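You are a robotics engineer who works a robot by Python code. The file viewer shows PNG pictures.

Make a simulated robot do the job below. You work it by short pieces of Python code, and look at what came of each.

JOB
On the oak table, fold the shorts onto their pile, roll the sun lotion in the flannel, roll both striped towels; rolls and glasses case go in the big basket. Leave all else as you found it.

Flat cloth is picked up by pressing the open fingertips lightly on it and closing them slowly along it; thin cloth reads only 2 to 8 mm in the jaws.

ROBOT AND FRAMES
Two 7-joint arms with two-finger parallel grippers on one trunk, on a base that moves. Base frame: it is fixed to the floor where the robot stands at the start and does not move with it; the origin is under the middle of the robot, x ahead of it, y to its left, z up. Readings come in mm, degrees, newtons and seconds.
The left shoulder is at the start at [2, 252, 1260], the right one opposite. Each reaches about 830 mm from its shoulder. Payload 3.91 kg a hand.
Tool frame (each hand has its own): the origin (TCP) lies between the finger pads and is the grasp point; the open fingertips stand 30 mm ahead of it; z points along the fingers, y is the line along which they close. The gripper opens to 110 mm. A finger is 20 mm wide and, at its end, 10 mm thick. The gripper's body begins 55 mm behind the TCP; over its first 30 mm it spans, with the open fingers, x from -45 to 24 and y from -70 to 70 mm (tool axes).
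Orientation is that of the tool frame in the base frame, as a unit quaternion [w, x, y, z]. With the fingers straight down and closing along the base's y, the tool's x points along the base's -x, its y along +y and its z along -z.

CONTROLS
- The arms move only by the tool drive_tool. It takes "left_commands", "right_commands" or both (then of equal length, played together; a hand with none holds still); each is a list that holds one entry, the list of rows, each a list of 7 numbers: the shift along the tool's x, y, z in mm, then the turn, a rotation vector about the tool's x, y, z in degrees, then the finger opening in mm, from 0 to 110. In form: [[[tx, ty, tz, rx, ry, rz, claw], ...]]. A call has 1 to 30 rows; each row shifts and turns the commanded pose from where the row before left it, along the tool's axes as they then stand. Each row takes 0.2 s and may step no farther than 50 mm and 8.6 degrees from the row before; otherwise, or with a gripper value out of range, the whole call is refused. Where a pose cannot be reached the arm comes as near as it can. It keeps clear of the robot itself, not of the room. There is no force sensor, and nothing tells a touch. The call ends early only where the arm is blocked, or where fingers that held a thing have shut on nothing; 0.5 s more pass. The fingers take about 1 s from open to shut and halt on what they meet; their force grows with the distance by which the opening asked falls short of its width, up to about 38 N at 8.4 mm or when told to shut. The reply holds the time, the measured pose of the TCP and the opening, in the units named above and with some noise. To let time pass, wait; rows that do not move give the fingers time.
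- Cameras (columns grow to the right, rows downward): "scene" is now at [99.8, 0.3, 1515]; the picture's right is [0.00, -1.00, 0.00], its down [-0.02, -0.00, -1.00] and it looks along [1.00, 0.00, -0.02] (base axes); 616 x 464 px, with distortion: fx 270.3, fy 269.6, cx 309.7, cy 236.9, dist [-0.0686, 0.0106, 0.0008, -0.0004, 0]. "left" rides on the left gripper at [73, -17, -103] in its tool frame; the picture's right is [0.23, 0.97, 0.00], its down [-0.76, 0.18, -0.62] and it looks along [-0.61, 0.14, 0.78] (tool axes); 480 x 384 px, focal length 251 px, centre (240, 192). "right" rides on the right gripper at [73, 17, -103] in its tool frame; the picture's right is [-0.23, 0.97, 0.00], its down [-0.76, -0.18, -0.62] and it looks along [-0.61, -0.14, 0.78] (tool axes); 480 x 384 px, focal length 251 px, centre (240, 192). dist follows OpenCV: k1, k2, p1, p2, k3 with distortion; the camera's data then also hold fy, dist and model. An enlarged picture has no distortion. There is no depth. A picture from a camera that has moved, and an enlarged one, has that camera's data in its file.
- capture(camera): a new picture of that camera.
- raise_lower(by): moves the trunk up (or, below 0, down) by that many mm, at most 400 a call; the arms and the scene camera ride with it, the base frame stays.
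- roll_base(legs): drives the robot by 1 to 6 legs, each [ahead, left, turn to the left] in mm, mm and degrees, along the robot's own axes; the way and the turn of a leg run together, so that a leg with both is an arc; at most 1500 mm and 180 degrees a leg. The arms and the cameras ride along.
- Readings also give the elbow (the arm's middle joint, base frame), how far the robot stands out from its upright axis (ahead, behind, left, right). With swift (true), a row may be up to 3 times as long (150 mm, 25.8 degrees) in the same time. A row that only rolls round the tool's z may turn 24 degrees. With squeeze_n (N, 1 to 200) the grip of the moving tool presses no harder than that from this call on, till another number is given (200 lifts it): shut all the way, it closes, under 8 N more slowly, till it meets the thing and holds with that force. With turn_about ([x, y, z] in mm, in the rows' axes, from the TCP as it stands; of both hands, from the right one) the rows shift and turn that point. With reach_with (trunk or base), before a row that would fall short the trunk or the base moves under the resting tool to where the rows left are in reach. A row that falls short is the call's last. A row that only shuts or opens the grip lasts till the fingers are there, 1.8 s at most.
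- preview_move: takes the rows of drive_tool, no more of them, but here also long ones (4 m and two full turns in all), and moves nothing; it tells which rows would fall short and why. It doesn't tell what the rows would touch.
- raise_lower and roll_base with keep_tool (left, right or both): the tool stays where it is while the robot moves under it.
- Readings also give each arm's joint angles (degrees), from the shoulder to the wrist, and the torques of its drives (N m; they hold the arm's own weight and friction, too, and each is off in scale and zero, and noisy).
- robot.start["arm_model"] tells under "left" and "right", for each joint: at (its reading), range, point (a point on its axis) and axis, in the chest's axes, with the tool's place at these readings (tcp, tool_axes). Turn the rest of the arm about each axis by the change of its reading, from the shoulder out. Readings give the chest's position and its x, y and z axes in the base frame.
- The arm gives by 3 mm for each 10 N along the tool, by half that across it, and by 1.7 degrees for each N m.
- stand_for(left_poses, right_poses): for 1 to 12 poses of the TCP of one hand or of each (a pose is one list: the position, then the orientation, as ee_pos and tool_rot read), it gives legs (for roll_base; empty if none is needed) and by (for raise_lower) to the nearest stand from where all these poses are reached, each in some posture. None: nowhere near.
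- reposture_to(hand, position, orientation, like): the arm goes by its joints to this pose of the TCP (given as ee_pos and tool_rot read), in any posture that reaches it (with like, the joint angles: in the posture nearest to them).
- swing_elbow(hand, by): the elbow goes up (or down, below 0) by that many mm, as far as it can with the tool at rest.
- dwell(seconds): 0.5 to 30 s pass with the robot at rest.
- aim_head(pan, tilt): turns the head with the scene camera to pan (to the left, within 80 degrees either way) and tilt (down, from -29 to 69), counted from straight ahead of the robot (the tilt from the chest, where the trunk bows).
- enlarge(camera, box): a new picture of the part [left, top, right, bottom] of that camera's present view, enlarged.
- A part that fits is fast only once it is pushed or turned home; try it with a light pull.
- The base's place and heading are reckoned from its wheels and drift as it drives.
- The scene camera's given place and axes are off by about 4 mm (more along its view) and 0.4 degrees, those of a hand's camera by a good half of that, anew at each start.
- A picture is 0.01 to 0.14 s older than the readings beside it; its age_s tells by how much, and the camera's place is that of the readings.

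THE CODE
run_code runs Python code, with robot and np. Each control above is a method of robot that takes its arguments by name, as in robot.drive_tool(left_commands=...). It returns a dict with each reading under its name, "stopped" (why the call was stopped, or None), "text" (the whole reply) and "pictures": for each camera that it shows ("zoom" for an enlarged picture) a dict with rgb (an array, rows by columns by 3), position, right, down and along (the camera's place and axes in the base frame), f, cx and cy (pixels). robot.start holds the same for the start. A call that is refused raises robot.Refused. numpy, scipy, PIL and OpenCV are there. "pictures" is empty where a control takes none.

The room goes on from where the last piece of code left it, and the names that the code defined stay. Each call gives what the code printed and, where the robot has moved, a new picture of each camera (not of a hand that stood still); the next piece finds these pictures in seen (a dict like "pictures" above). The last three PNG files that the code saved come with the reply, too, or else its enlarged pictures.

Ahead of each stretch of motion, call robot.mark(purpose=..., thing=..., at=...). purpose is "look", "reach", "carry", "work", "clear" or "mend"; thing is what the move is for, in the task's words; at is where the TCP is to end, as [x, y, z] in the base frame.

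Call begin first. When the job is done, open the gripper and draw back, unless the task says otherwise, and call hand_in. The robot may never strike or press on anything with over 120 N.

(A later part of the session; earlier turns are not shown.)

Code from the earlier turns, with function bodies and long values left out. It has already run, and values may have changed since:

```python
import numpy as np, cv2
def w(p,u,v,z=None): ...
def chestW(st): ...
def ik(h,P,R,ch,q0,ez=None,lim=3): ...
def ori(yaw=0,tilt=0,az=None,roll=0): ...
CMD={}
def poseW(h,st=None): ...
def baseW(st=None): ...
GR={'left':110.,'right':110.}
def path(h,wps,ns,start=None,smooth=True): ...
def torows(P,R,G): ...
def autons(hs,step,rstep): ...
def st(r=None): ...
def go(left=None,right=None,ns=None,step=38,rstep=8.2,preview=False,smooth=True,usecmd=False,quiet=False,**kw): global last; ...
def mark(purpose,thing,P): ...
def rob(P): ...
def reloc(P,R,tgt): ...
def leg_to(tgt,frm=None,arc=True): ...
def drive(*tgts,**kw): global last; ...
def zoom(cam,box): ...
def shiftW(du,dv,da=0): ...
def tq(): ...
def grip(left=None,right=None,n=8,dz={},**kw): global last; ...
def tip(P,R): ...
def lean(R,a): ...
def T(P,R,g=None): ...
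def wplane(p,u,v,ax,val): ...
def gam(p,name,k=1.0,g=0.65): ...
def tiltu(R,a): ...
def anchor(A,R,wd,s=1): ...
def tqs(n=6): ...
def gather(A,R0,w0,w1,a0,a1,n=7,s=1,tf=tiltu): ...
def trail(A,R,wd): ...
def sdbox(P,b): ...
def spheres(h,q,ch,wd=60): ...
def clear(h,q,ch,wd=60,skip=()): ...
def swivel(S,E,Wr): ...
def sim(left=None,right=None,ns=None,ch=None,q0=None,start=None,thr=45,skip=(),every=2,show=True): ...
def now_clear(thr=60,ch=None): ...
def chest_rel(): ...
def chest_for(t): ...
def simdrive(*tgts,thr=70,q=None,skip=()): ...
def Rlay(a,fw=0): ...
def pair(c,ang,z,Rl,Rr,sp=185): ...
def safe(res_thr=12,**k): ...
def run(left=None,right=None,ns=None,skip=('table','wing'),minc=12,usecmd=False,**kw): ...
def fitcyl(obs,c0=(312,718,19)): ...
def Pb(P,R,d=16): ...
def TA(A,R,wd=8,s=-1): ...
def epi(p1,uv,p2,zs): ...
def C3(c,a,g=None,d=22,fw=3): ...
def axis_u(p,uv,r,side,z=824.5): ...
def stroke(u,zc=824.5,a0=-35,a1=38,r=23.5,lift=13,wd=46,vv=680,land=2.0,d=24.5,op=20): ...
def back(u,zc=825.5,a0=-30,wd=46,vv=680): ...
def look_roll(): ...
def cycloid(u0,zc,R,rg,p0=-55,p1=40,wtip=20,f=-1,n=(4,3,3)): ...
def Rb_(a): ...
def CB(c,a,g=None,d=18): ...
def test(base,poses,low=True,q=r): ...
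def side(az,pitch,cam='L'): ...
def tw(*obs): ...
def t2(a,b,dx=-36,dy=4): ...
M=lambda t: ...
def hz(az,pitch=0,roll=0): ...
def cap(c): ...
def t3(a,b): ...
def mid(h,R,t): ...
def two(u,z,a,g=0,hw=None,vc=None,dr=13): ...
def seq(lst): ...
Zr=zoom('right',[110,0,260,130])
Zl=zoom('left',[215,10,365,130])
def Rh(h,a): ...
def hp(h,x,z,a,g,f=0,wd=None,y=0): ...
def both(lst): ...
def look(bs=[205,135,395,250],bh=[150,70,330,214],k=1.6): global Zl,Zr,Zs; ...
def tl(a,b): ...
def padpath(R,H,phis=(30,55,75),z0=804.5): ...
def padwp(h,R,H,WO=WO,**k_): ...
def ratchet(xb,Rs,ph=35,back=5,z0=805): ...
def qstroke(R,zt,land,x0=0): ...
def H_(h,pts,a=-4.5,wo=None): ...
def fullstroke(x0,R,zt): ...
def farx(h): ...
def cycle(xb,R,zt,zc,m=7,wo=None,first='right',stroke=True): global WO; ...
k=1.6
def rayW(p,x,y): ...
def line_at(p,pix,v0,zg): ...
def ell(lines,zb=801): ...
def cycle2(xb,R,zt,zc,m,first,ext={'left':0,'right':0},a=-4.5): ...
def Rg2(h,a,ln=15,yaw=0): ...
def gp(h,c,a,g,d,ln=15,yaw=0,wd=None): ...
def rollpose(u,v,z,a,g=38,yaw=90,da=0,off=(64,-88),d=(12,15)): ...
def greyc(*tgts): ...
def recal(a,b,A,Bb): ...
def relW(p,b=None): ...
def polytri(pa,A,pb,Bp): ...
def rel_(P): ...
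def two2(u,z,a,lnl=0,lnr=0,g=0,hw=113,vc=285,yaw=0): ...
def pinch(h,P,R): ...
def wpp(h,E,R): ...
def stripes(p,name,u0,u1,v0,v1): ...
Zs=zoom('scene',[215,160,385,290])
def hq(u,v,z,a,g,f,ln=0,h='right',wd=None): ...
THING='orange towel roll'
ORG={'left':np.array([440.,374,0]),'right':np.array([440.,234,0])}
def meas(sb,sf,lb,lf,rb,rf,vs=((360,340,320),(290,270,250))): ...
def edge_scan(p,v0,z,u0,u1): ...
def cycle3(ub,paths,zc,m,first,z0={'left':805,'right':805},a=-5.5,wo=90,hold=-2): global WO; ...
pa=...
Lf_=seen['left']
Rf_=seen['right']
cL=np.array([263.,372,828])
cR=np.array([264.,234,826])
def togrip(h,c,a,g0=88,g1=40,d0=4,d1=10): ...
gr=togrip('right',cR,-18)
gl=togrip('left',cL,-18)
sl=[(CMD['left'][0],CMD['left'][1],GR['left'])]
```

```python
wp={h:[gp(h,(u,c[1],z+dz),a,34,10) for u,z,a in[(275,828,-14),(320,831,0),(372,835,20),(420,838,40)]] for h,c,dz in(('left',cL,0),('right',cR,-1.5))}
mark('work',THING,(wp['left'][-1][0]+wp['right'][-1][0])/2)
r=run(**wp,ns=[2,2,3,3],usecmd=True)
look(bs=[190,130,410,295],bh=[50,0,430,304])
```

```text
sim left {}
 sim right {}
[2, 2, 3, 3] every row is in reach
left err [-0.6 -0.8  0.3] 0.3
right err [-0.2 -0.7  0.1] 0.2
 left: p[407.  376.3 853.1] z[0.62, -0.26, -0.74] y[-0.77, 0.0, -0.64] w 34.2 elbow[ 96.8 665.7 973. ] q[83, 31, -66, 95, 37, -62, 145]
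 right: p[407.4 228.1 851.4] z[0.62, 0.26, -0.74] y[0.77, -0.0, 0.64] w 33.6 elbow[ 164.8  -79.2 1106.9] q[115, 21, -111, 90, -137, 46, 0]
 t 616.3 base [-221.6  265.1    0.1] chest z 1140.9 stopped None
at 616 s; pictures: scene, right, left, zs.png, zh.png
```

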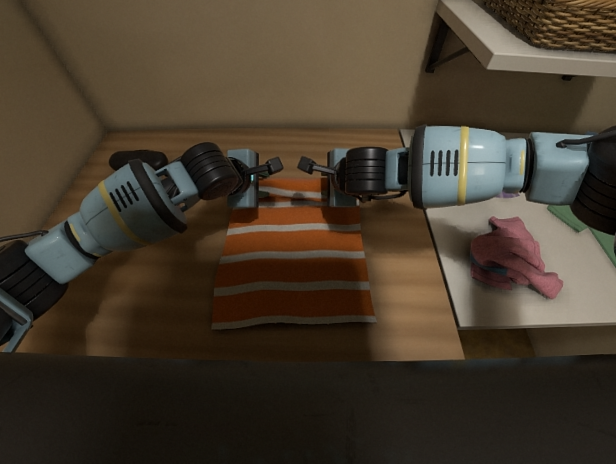

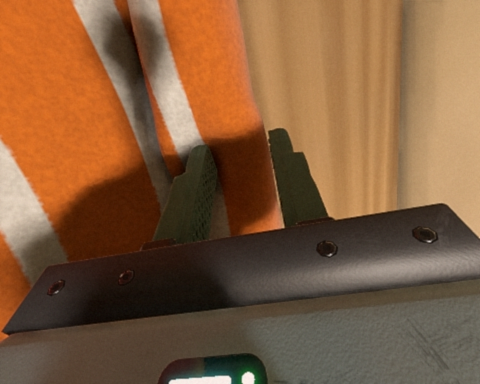

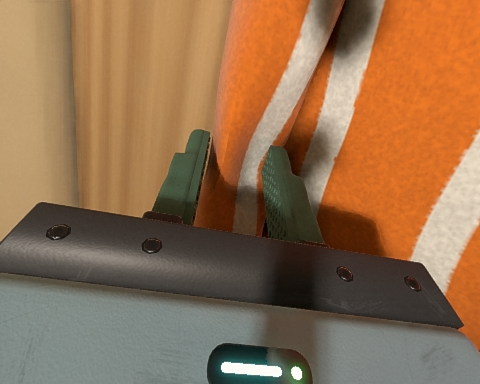

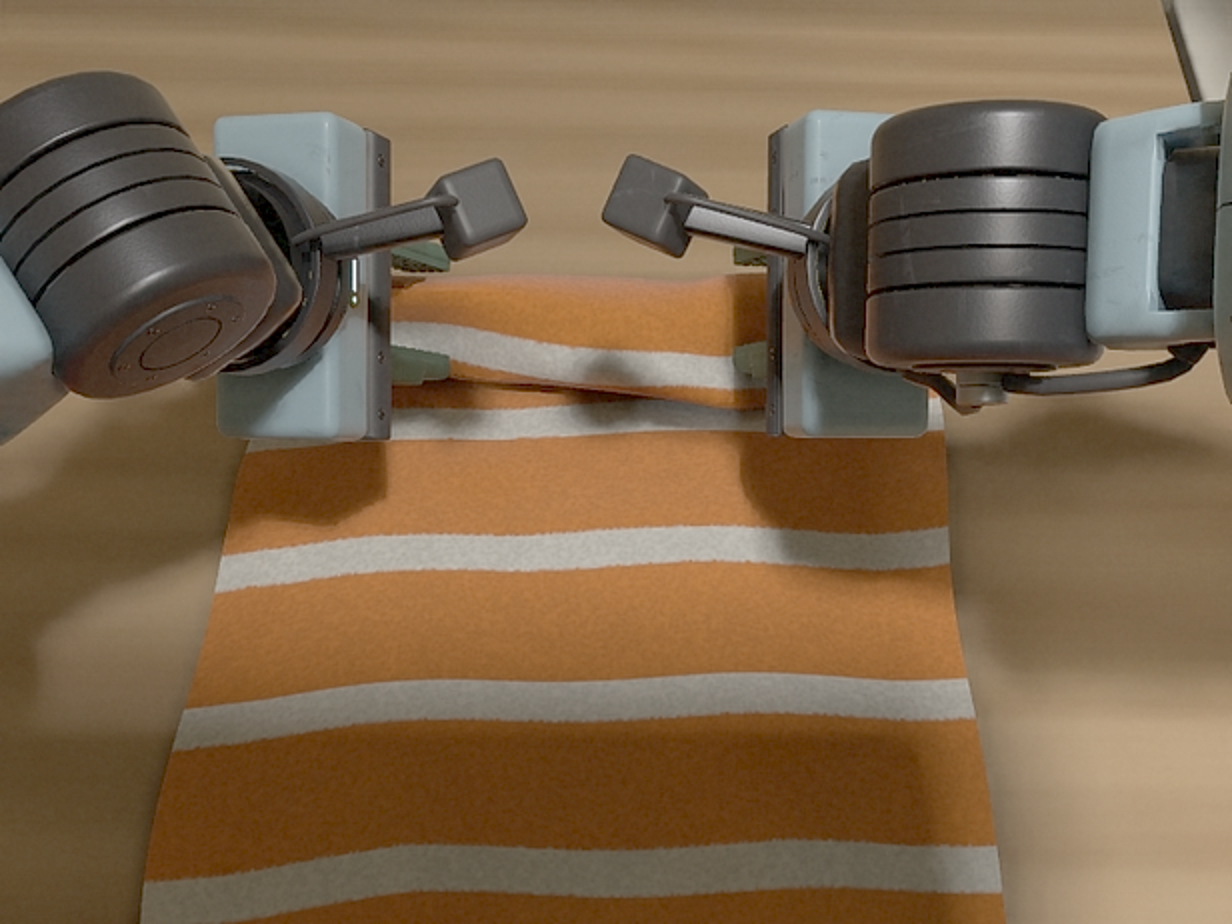

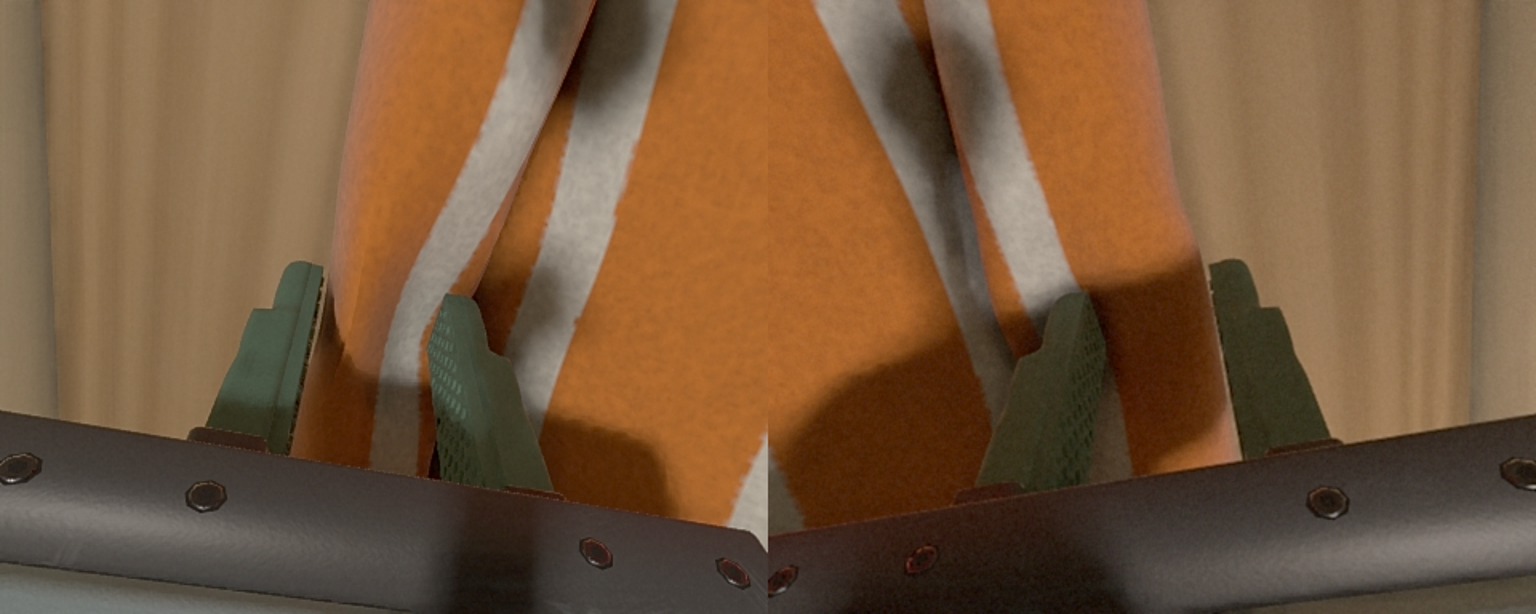

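```python
look([150,130,470,370],[50,0,430,304])
```

```text
at 616 s; pictures: zs.png, zh.png
```

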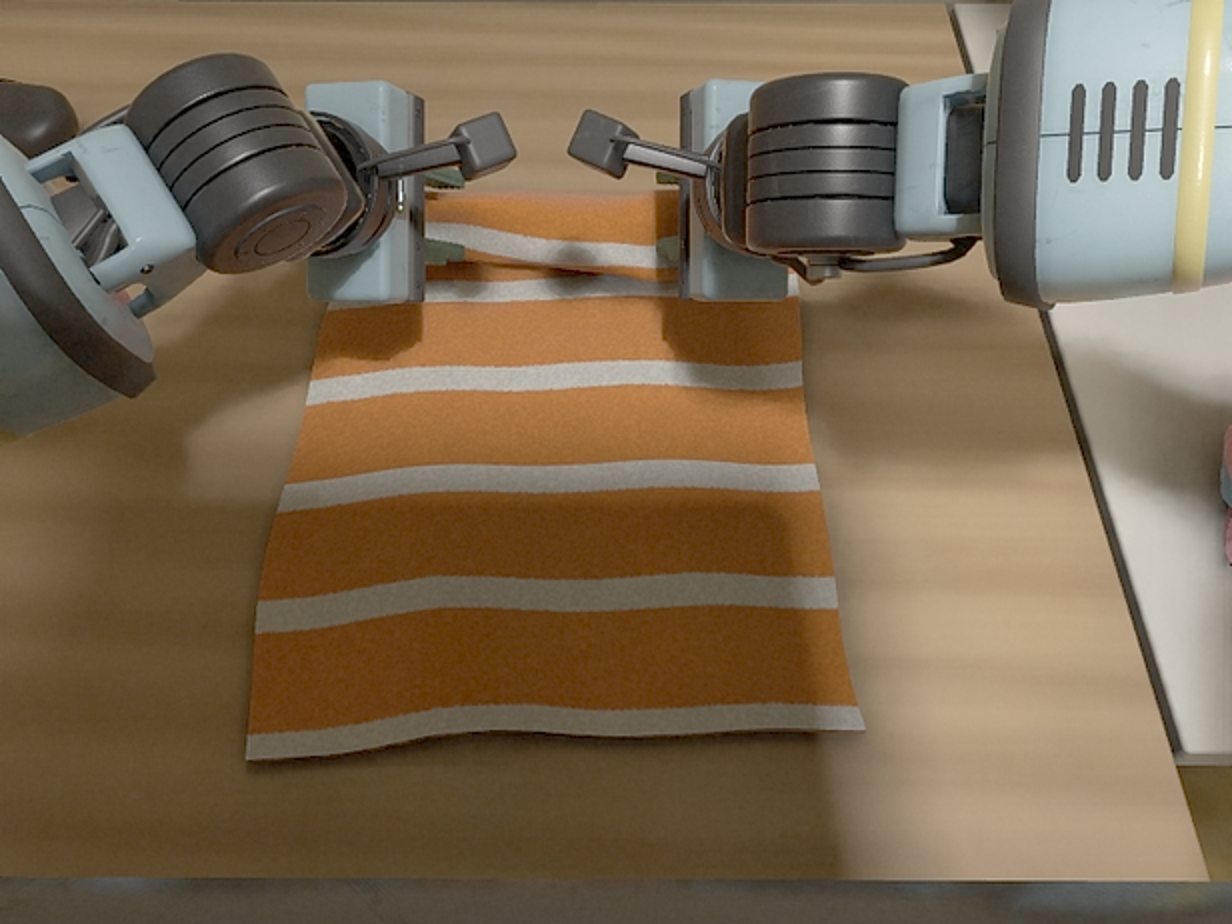

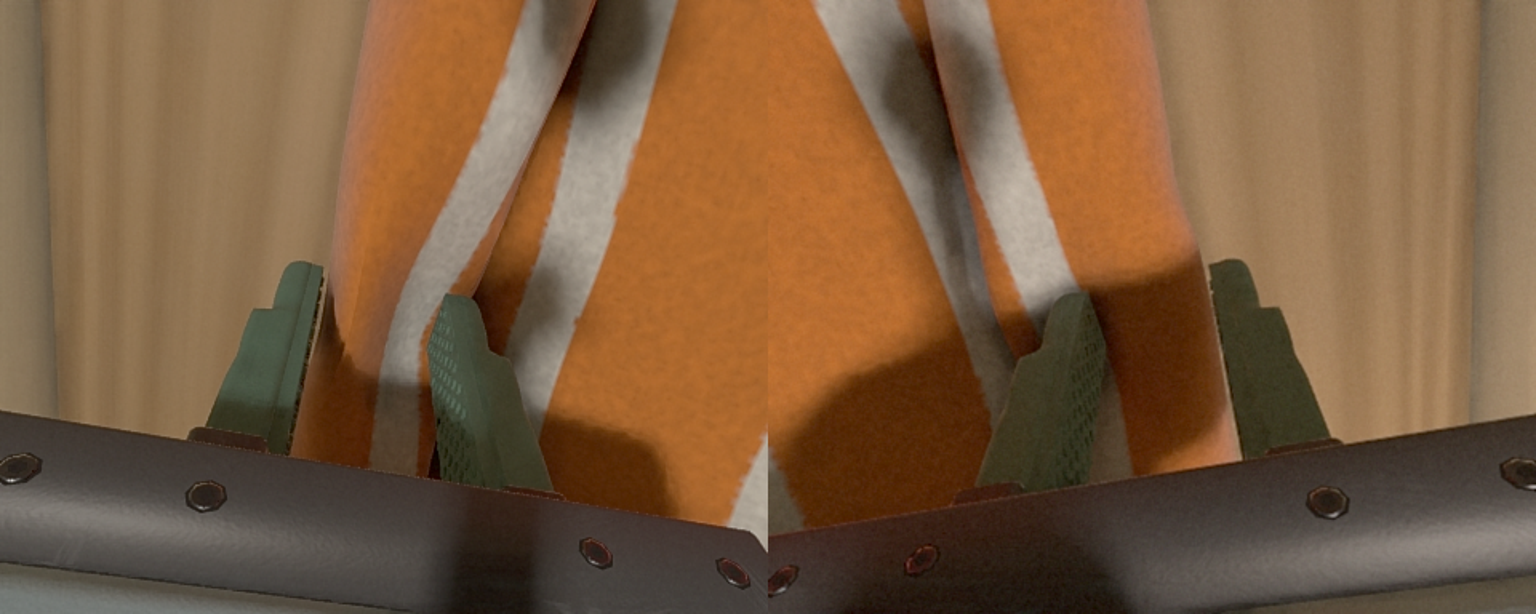

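```python
meas([(440,194),(560,194),(660,191)],[(470,262),(540,268),(600,276),(650,278)],
 [(368,10),(345,150),(330,250)],[(595,5),(540,130),(490,260)],
 [(1140,10),(1165,130),(1195,240)],[(927,10),(965,160),(990,290)])
for p in [(247,760),(500,732),(863,729),(256,617),(836,592),(278,498),(816,477),(308,392),(802,374),(560,290)]:
    print(p,w(Zs,p[0]/2,p[1]/2,805).round())
for h in('left','right'):
    P,R=CMD[h];sg=1 if h=='left' else -1
    print(h,'far',(P+R@np.array([0,-sg*GR[h]/2,30])).round(),'near',(P+R@np.array([0,sg*GR[h]/2,30])).round(),GR[h])
st()
```

```text
360 [428.6  24.9  19.2] [-0.1 -1.2 -0.   0.9]
340 [428.9  26.4  18.3] [-0.1 -0.5  0.   0.4]
320 [428.8  28.1  17.6] [-0.1 -0.3  0.1  0.2]
290 [412.3  21.8  28.9] [ 0.9 -2.6 -1.2  1.8]
270 [410.7  23.6  29.7] [ 0.7 -2.3 -1.   1.5]
250 [411.1  26.3  29.1] [ 0.6 -2.7 -0.9  1.8]
(247, 760) [ 96. 439. 805.]
(500, 732) [109. 320. 805.]
(863, 729) [110. 144. 805.]
(256, 617) [168. 450. 805.]
(836, 592) [182. 148. 805.]
(278, 498) [238. 451. 805.]
(816, 477) [251. 151. 805.]
(308, 392) [310. 447. 805.]
(802, 374) [323. 151. 805.]
(560, 290) [390. 299. 805.]
left far [439. 369. 842.] near [413. 369. 820.] 34.0
right far [439. 237. 840.] near [413. 237. 818.] 34.0
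 left: p[407.  376.3 853.1] z[0.62, -0.26, -0.74] y[-0.77, 0.0, -0.64] w 34.2 elbow[ 96.8 665.7 973. ] q[83, 31, -66, 95, 37, -62, 145]
 right: p[407.4 228.1 851.4] z[0.62, 0.26, -0.74] y[0.77, -0.0, 0.64] w 33.6 elbow[ 164.8  -79.2 1106.9] q[115, 21, -111, 90, -137, 46, 0]
 t 616.3 base [-221.6  265.1    0.1] chest z 1140.9 stopped None
at 616 s; pictures: none, as the robot has not moved
```

```python
def hu(h,u,z,a,g): return hp(h,u-ORG[h][0],z,a,g,1)
wp=[hu('right',456,843,20,62),hu('right',467,828,4,84),hu('right',467,806,-5.5,92)]
mark('reach',THING,wp[-1][0])
r=run(right=wp,ns=[3,2,2],usecmd=True)
look([190,130,410,295],[50,0,430,304])
```

```text
sim right {}
[3, 2, 2] every row is in reach
right err [-0.2 -0.9  0. ] 0.3
 left: p[407.1 376.5 853.4] z[0.62, -0.26, -0.74] y[-0.77, 0.01, -0.64] w 34.2 elbow[ 96.8 665.7 973. ] q[83, 31, -66, 96, 37, -62, 145]
 right: p[423.8 225.3 837.8] z[-0.1, 0.26, -0.96] y[1.0, 0.0, -0.1] w 91.6 elbow[ 174.4   34.1 1081. ] q[109, 2, -99, 34, -71, 75, -60]
 t 618.2 base [-221.6  265.1    0.1] chest z 1140.9 stopped None
at 618 s; pictures: scene, right, zs.png, zh.png
```

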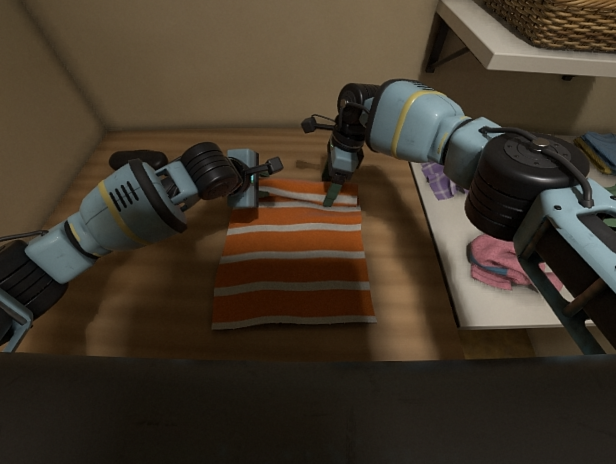

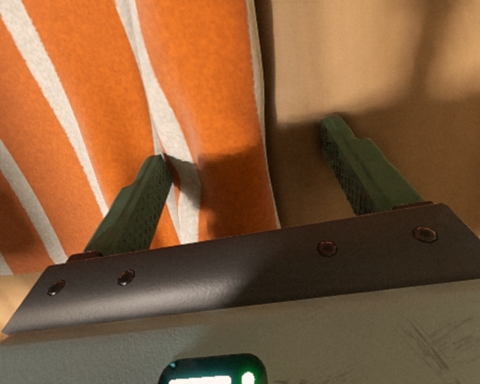

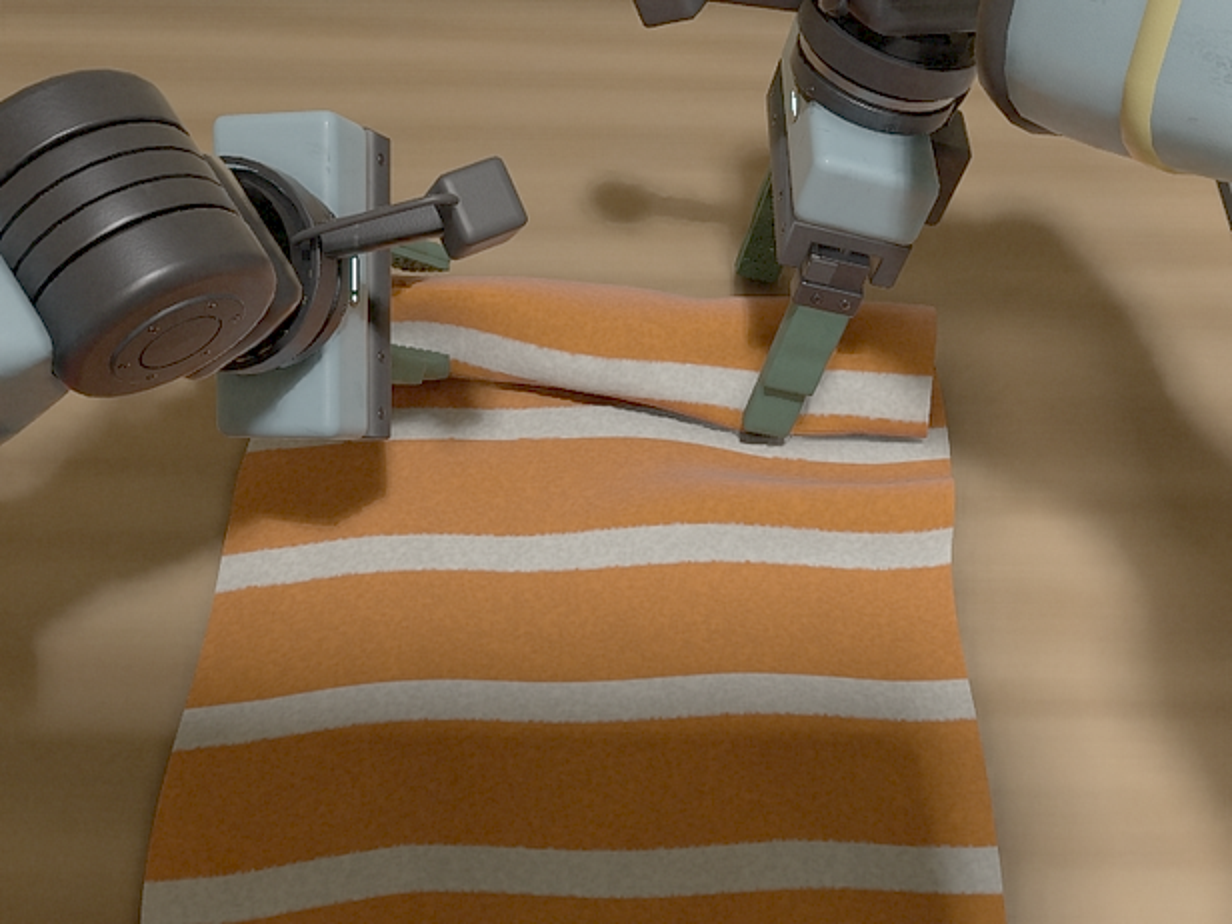

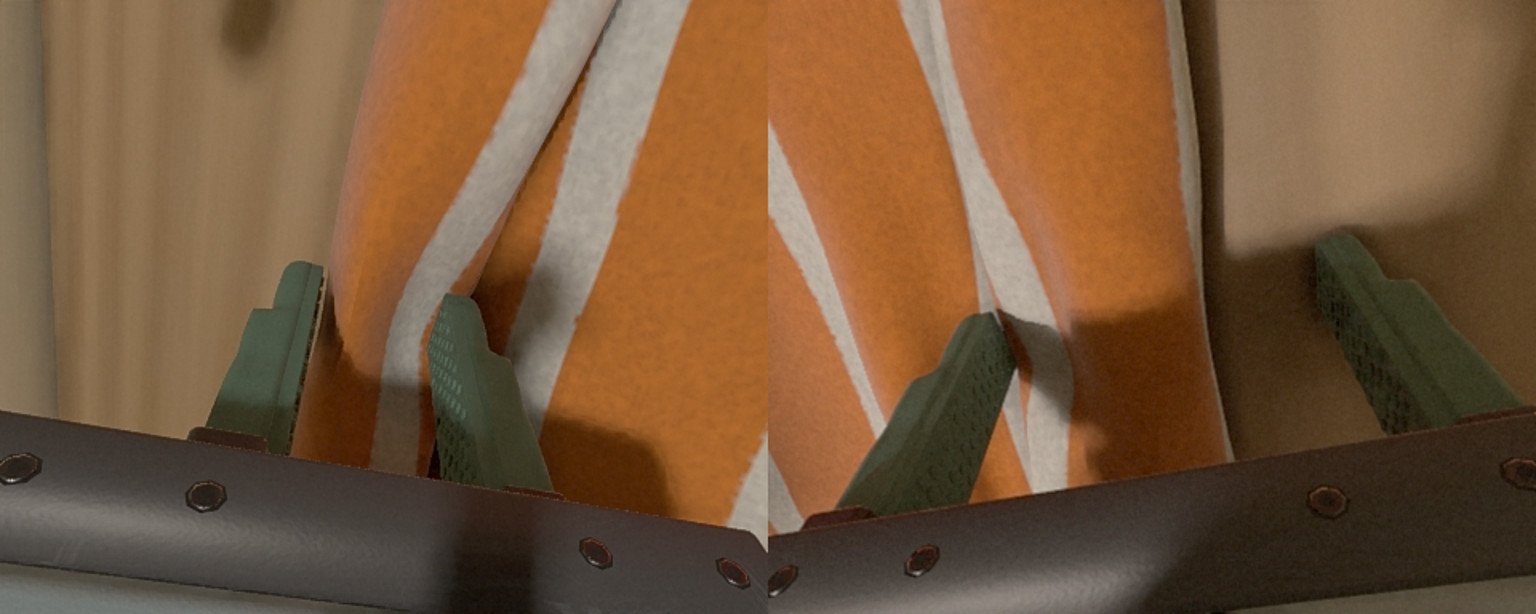

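```python
Z=zoom('scene',[310,165,380,218]);gam(Z,'/tmp/a.png',2.0,0.55)
meas([(480,277),(600,285),(700,296),(900,305)],[(480,381),(600,398),(700,423),(900,438)],
 [(385,10),(350,150),(330,250)],[(615,5),(545,135),(490,255)],
 [(1183,10),(1197,130),(1203,300),(1228,450)],[(940,10),(965,180),(995,300),(1030,450)],vs=((350,330,310),(280,260,240,220)))
Z2=cap('left');gam(Z2,'/tmp/b.png',2.0,0.7)
```

```text
350 [426.3  23.1  22.1] [ 0.1 -0.7 -0.2  0.5]
330 [425.9  25.5  20.4] [-0.  -0.3 -0.   0.2]
310 [423.1  26.7  20.4] [-0.  -0.3  0.   0.2]
280 [416.1  28.3  21.8] [-0.2 -0.3  0.1  0.2]
260 [412.9  29.5  20.5] [ 0.8  1.1 -0.4 -0.8]
240 [410.3  29.6  20.4] [ 1.3  1.9 -0.8 -1.4]
220 [408.6  30.1  20.3] [ 1.3  1.7 -0.8 -1.4]
at 618 s; pictures: a.png, b.png
```

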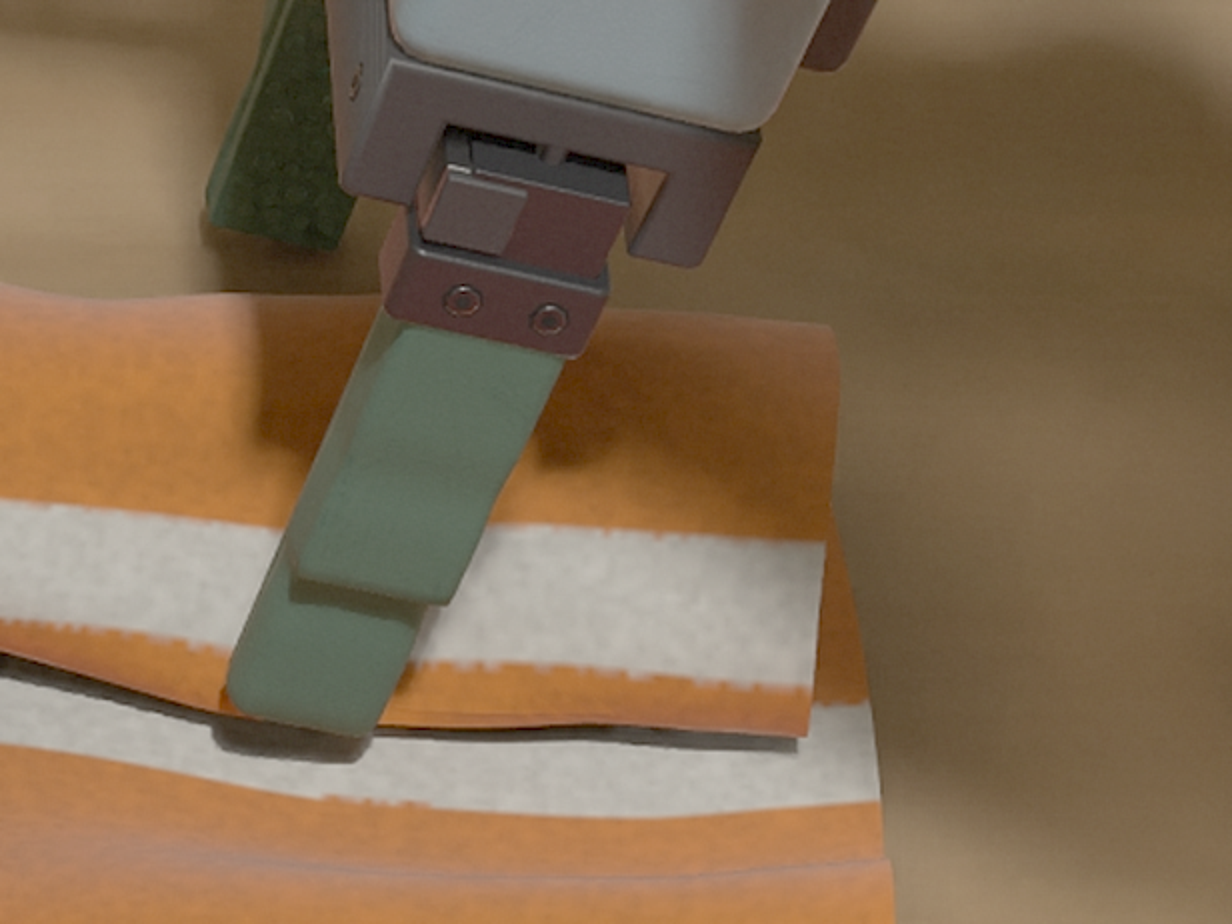

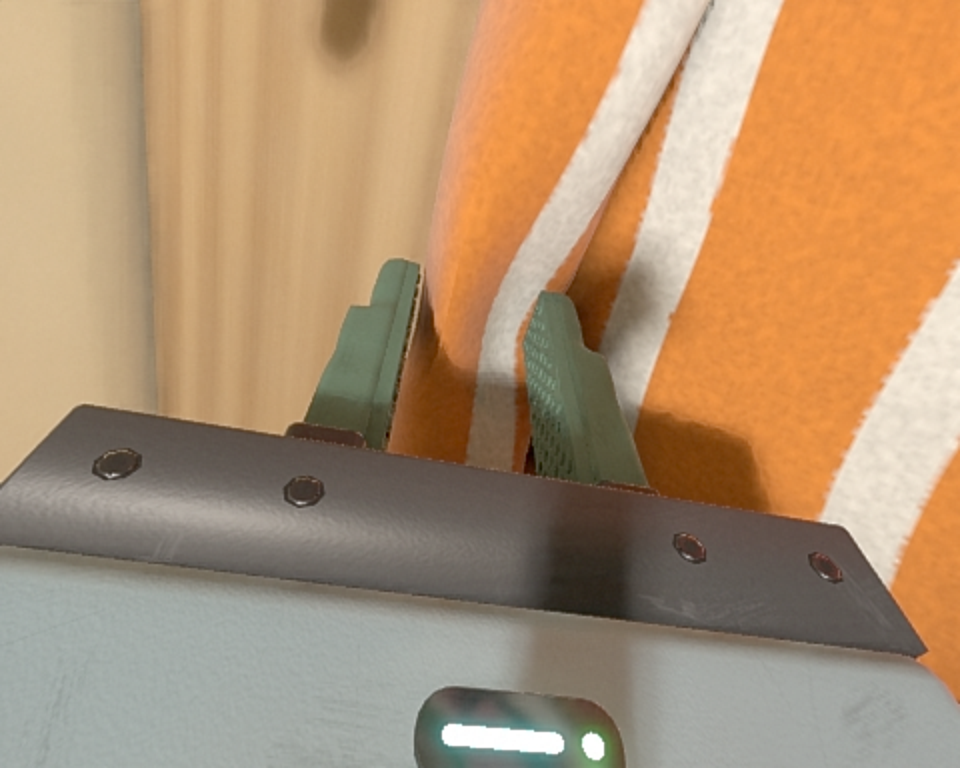

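```python
wl=[hu('left',455,846,20,62),hu('left',466,830,4,84),hu('left',466,806,-7,92)]
wr=[hu('right',467,807,-12,92),hu('right',455,806,-12,92),hu('right',442,805.5,-11,92)]
mark('reach',THING,wl[-1][0])
r=run(left=wl,right=wr,ns=[3,2,2],usecmd=True)
look([190,130,410,295],[50,0,430,304])
```

```text
sim left {}
 sim right {}
[3, 2, 2] every row is in reach
left err [-0.2 -0.4  0.7] 0.2
right err [-1.5 -1.3 -1.1] 2.1
 left: p[423.7 381.4 841.1] z[-0.12, -0.26, -0.96] y[-0.99, 0.0, 0.12] w 91.9 elbow[ 161.7  549.2 1033.1] q[98, 10, -62, 42, 76, -90, 118]
 right: p[400.9 225.  840.1] z[-0.15, 0.26, -0.95] y[0.99, 0.0, -0.15] w 91.6 elbow[ 175.4   11.3 1084. ] q[110, 6, -99, 44, -71, 76, -54]
 t 620.2 base [-221.6  265.1    0.1] chest z 1140.6 stopped None
at 620 s; pictures: scene, right, left, zs.png, zh.png
```

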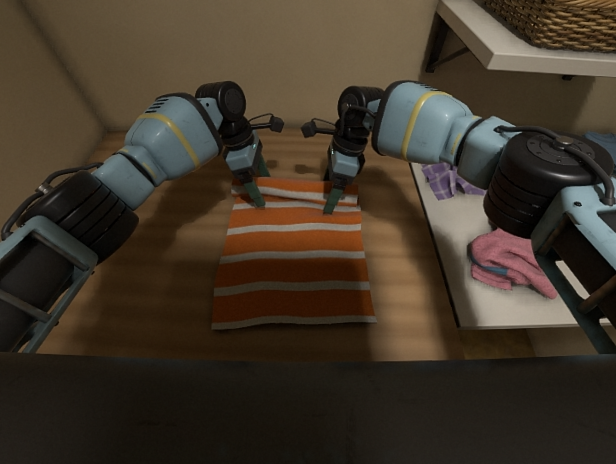

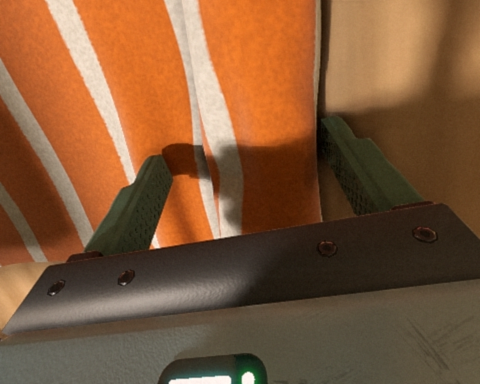

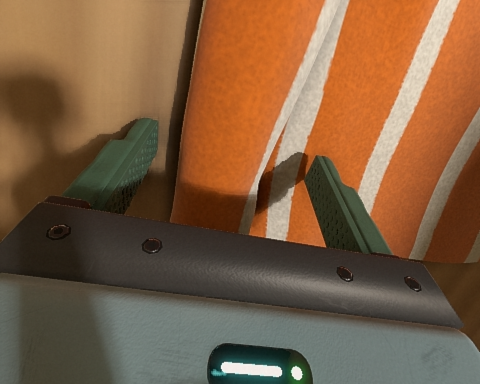

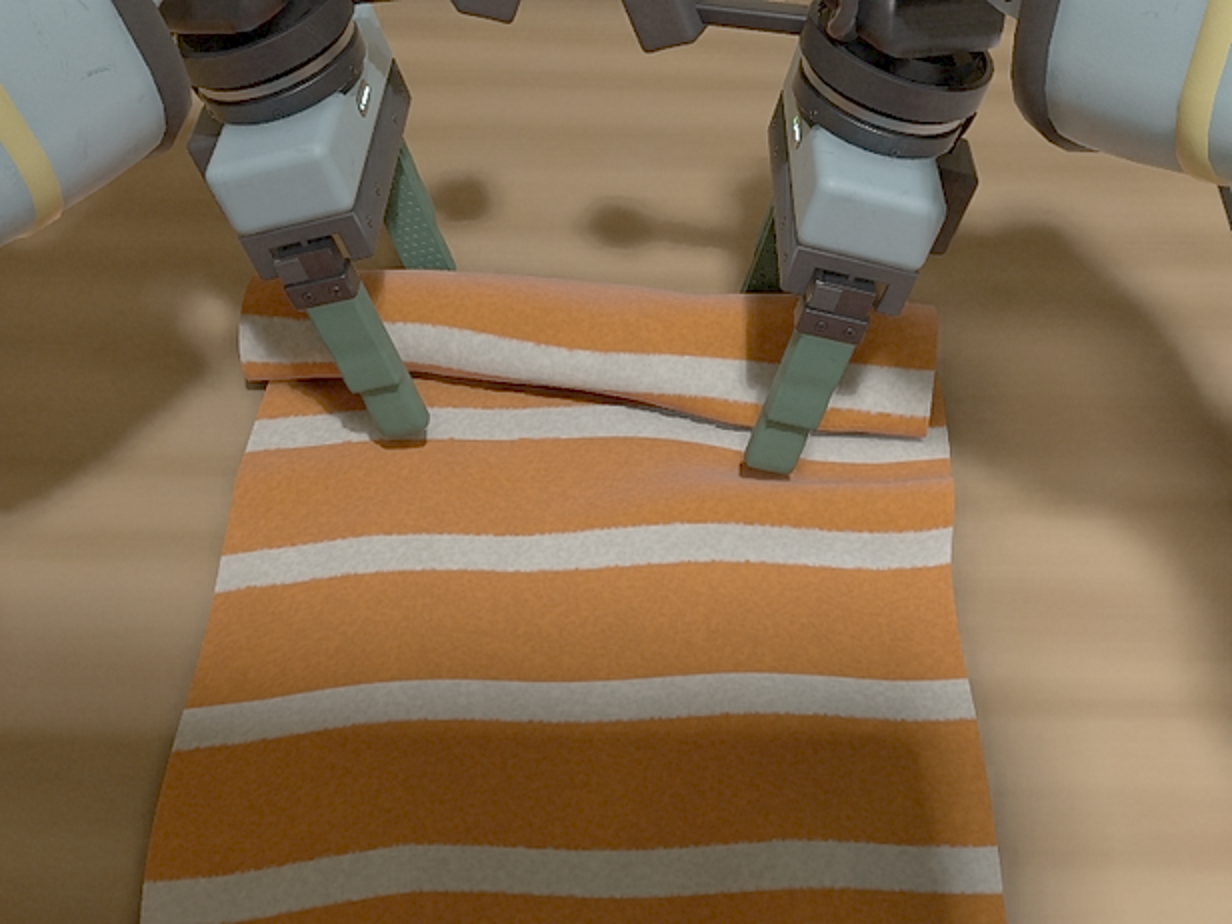

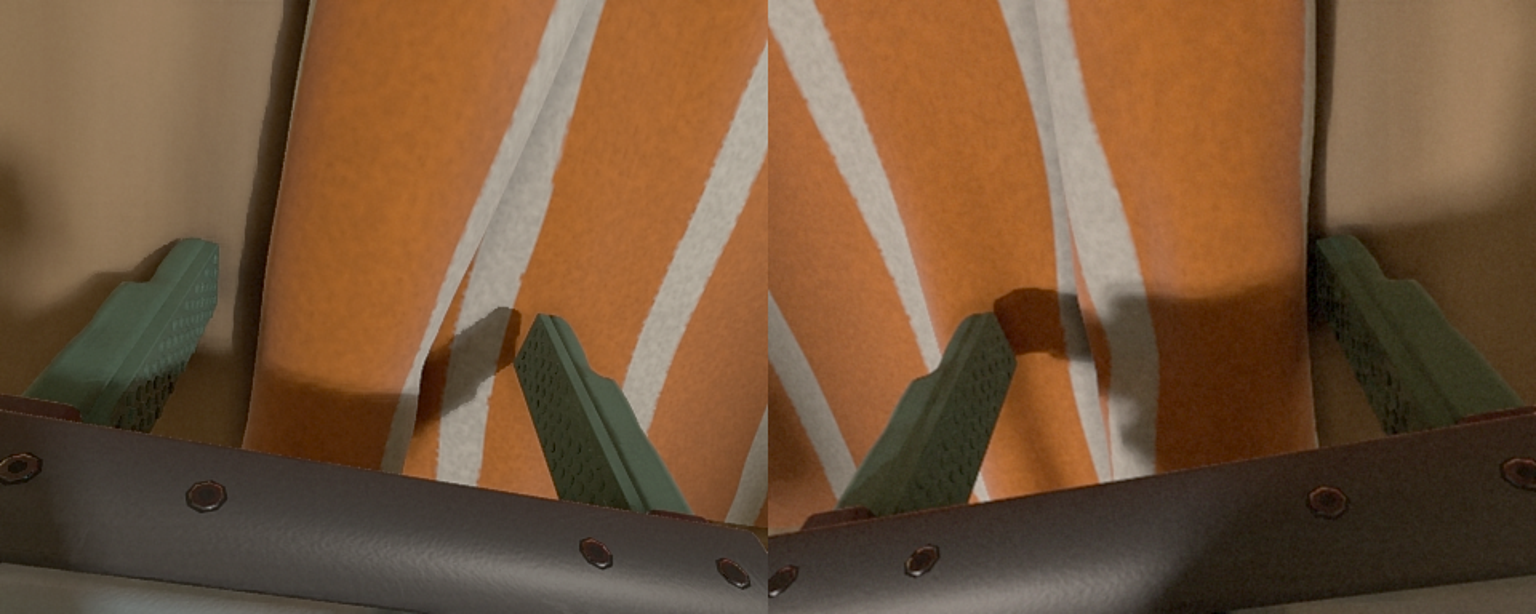

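```python
meas([(380,270),(480,273),(600,284),(700,294),(900,305)],[(280,381),(440,374),(600,399),(700,423),(900,436)],
 [(309,10),(275,220),(246,440)],[(580,10),(500,200),(440,340),(405,460)],
 [(1315,10),(1310,200),(1316,440)],[(1038,10),(1065,200),(1095,340),(1113,470)],vs=((390,370,350,320),(280,260,240,220)))
```

```text
390 [430.1  24.2  21.9] [-0.2 -0.4  0.1  0.3]
370 [429.7  24.3  22.1] [-0.7 -1.5  0.3  1. ]
350 [428.2  25.7  21.8] [-0.6 -1.3  0.3  0.9]
320 [425.2  27.9  20.2] [-0.4 -0.7  0.2  0.5]
280 [416.5  29.6  21.3] [-0.2 -0.4  0.1  0.3]
260 [413.6  30.7  20. ] [ 0.6  1.  -0.4 -0.8]
240 [411.9  31.1  19.2] [ 1.1  1.7 -0.7 -1.3]
220 [410.3  31.3  19.1] [ 1.1  1.6 -0.7 -1.2]
at 620 s; pictures: none, as the robot has not moved
```

```python
pl=[(0,806),(-11,818),(-24,827),(-42,834),(-66,837),(-92,837)]
pr=[(-2,808),(-10,818),(-22,827),(-40,834),(-62,838),(-86,837)]
wl=[hu('left',454+dx,z,-6,92) for dx,z in pl]
wr=[hu('right',443+dx,z,a,92) for (dx,z),a in zip(pr,(-10,-9,-8,-7,-6,-5.5))]
mark('work',THING,(wl[-1][0]+wr[-1][0])/2)
r=run(left=wl,right=wr,ns=[2,1,1,1,1,1],usecmd=True,smooth=False)
look([190,130,410,295],[50,0,430,304])
```

```text
sim left {}
 sim right {}
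[2, 1, 1, 1, 1, 1] every row is in reach
left err [-0.8 -0.2 -0.1] 0.2
right err [-3.3 -0.8 -5. ] 2.5
 left: p[318.5 381.6 870.5] z[-0.1, -0.26, -0.96] y[-0.99, -0.0, 0.1] w 91.9 elbow[ 122.7  646.6 1001.1] q[90, 27, -61, 87, 78, -94, 143]
 right: p[310.7 225.4 863.8] z[-0.05, 0.26, -0.96] y[1.0, -0.0, -0.05] w 91.6 elbow[ 164.7  -81.3 1117. ] q[116, 22, -102, 86, -81, 65, -28]
 t 622.0 base [-221.6  265.1    0.1] chest z 1140.5 stopped None
at 622 s; pictures: scene, right, left, zs.png, zh.png
```

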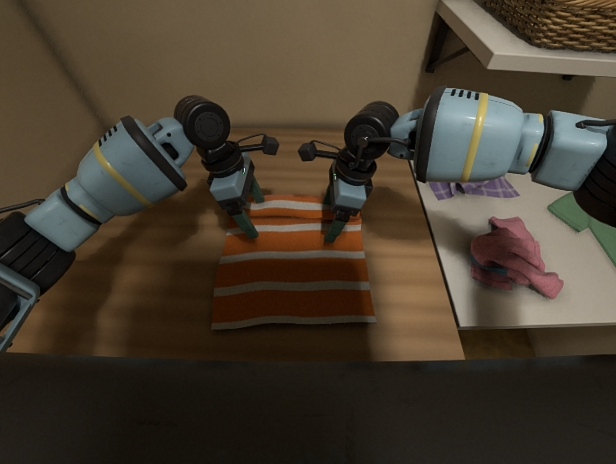

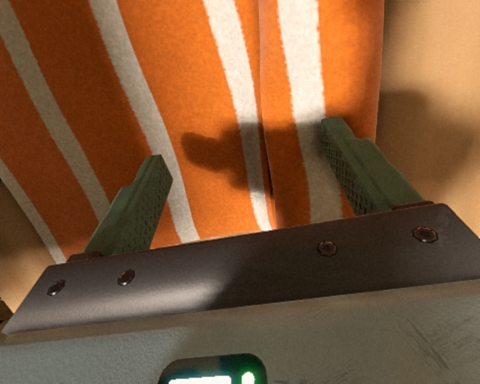

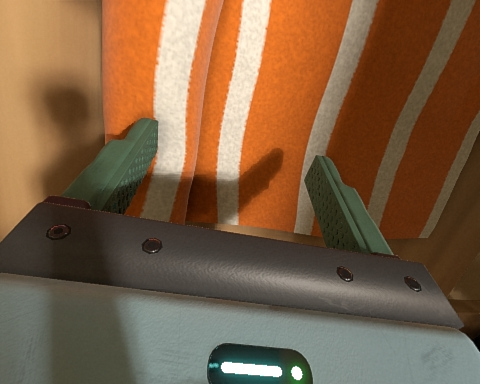

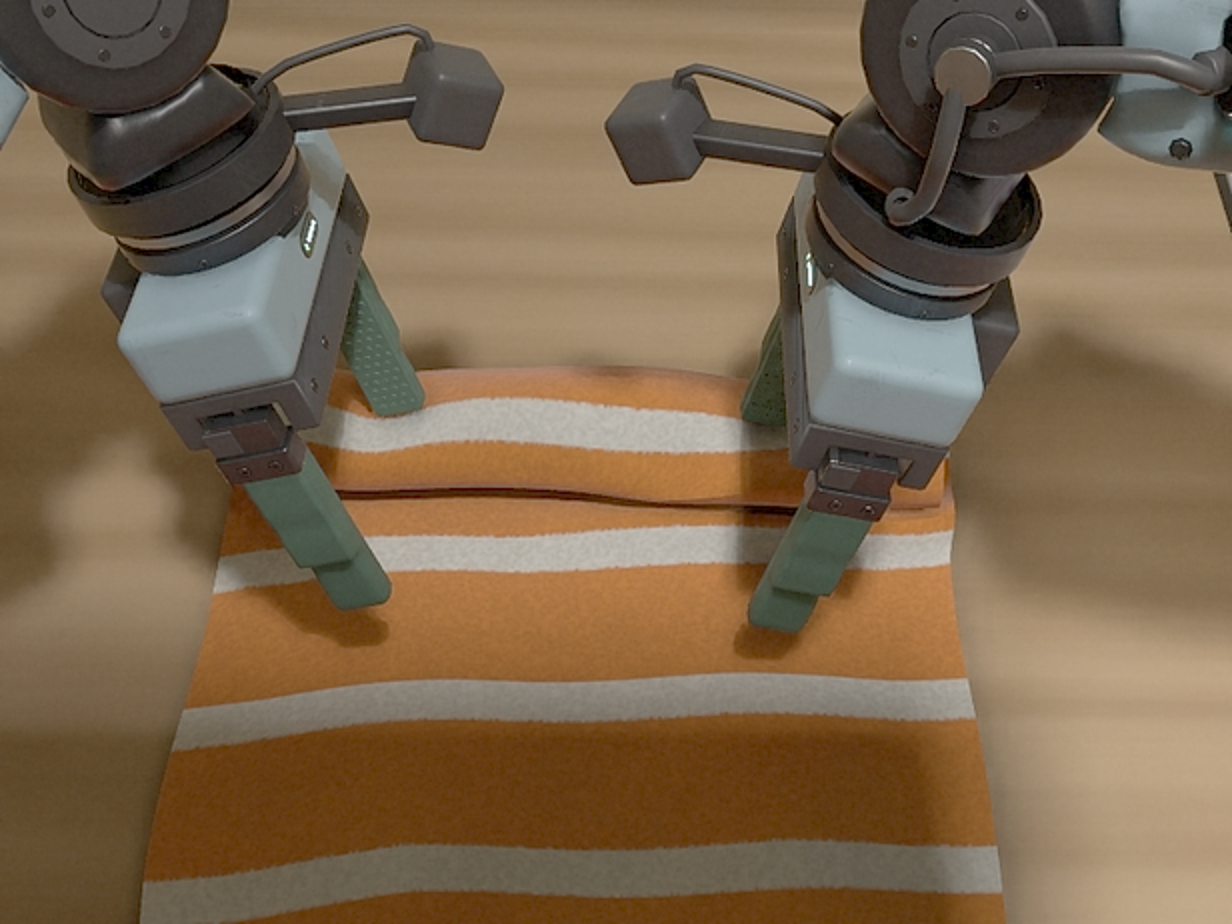

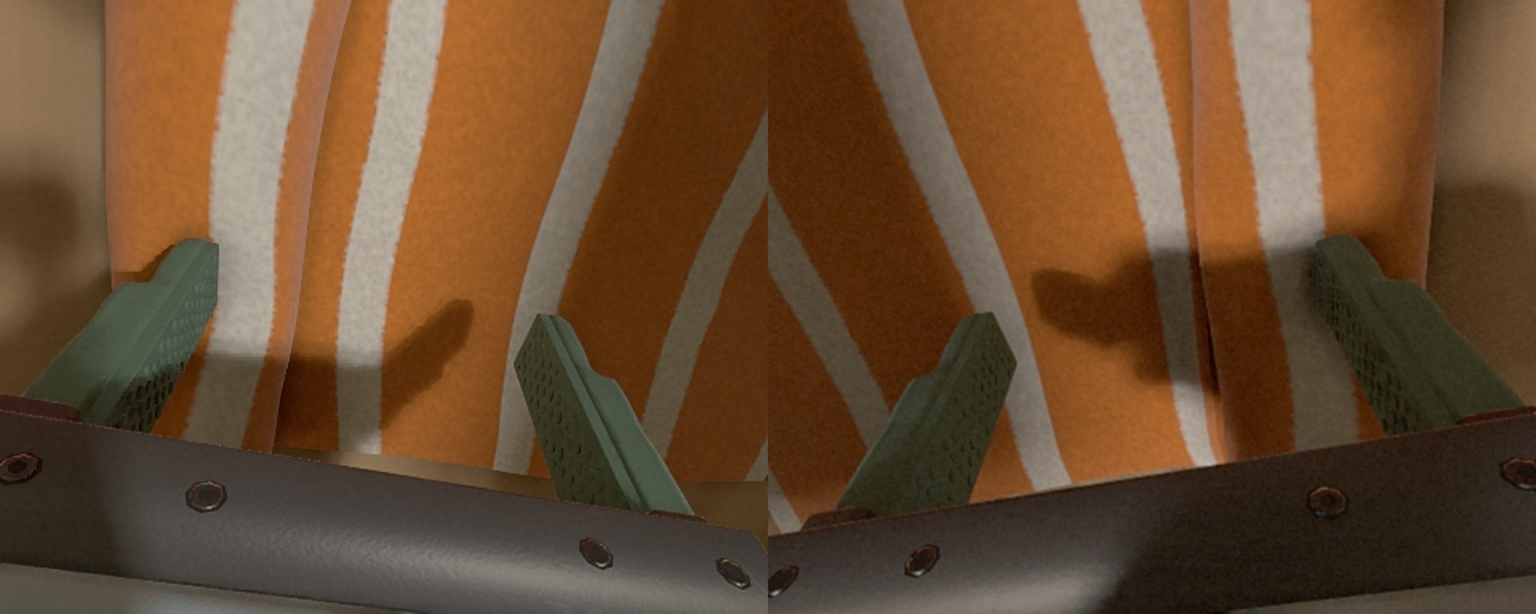

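```python
CMD['right']=poseW('right');print(farx('right'),farx('left'))
meas([(350,372),(480,368),(620,366),(740,379)],[(340,492),(500,487),(650,502),(790,507),(930,509)],
 [(106,10),(107,150),(112,270)],[(349,10),(312,200),(290,350),(274,450)],
 [(1444,10),(1436,150),(1426,290)],[(1192,10),(1196,200),(1212,350),(1228,455)],vs=((390,370,350,320),(280,260,240,220)))
```

```text
(np.float64(-90.51260790837858), np.float64(833.943250948766)) (np.float64(-84.20248889363438), np.float64(837.0))
390 [366.9  26.5  23.4] [-0.3 -1.   0.1  0.7]
370 [367.4  26.5  23.7] [-0.4 -1.2  0.2  0.8]
350 [368.1  26.8  23.8] [-0.5 -1.5  0.2  1. ]
320 [367.7  27.6  23.9] [-0.4 -1.2  0.2  0.8]
280 [361.   28.4  27.9] [-0.5 -2.   0.2  1.4]
260 [359.3  29.2  27.1] [-0.9 -2.9  0.4  2. ]
240 [358.1  29.3  26.2] [-1.2 -3.4  0.6  2.4]
220 [356.6  29.1  27. ] [-1.2 -3.6  0.5  2.5]
at 622 s; pictures: none, as the robot has not moved
```

```python
P_={'left':[(-12,818),(-26,828),(-45,836),(-70,840),(-97,840)],'right':[(-11,818),(-25,828),(-43,836),(-66,839),(-91,838)]}
r=cycle3({'left':394,'right':388},P_,868,{'left':11,'right':13},'left',z0={'left':806,'right':807},wo=92)
look([190,145,410,310],[50,0,430,304])
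```

```text
sim left {}
 sim right {}
[1, 2, 2, 1, 2, 2, 1, 1, 1, 1, 1] every row is in reach
left err [-0.6  0.1  0.2] 0.2
right err [-0.5 -1.   0.5] 0.2
 left: p[253.4 381.9 873.5] z[-0.09, -0.26, -0.96] y[-1.0, 0.0, 0.09] w 91.9 elbow[ 99.2 679.9 989.9] q[86, 34, -62, 104, 78, -94, 153]
 right: p[253.4 225.3 870.3] z[-0.09, 0.26, -0.96] y[1.0, -0.0, -0.1] w 91.6 elbow[ 158.7 -102.4 1123. ] q[117, 25, -103, 99, -82, 64, -19]
 t 625.6 base [-221.6  265.1    0.1] chest z 1139.6 stopped None
at 626 s; pictures: scene, right, left, zs.png, zh.png
```

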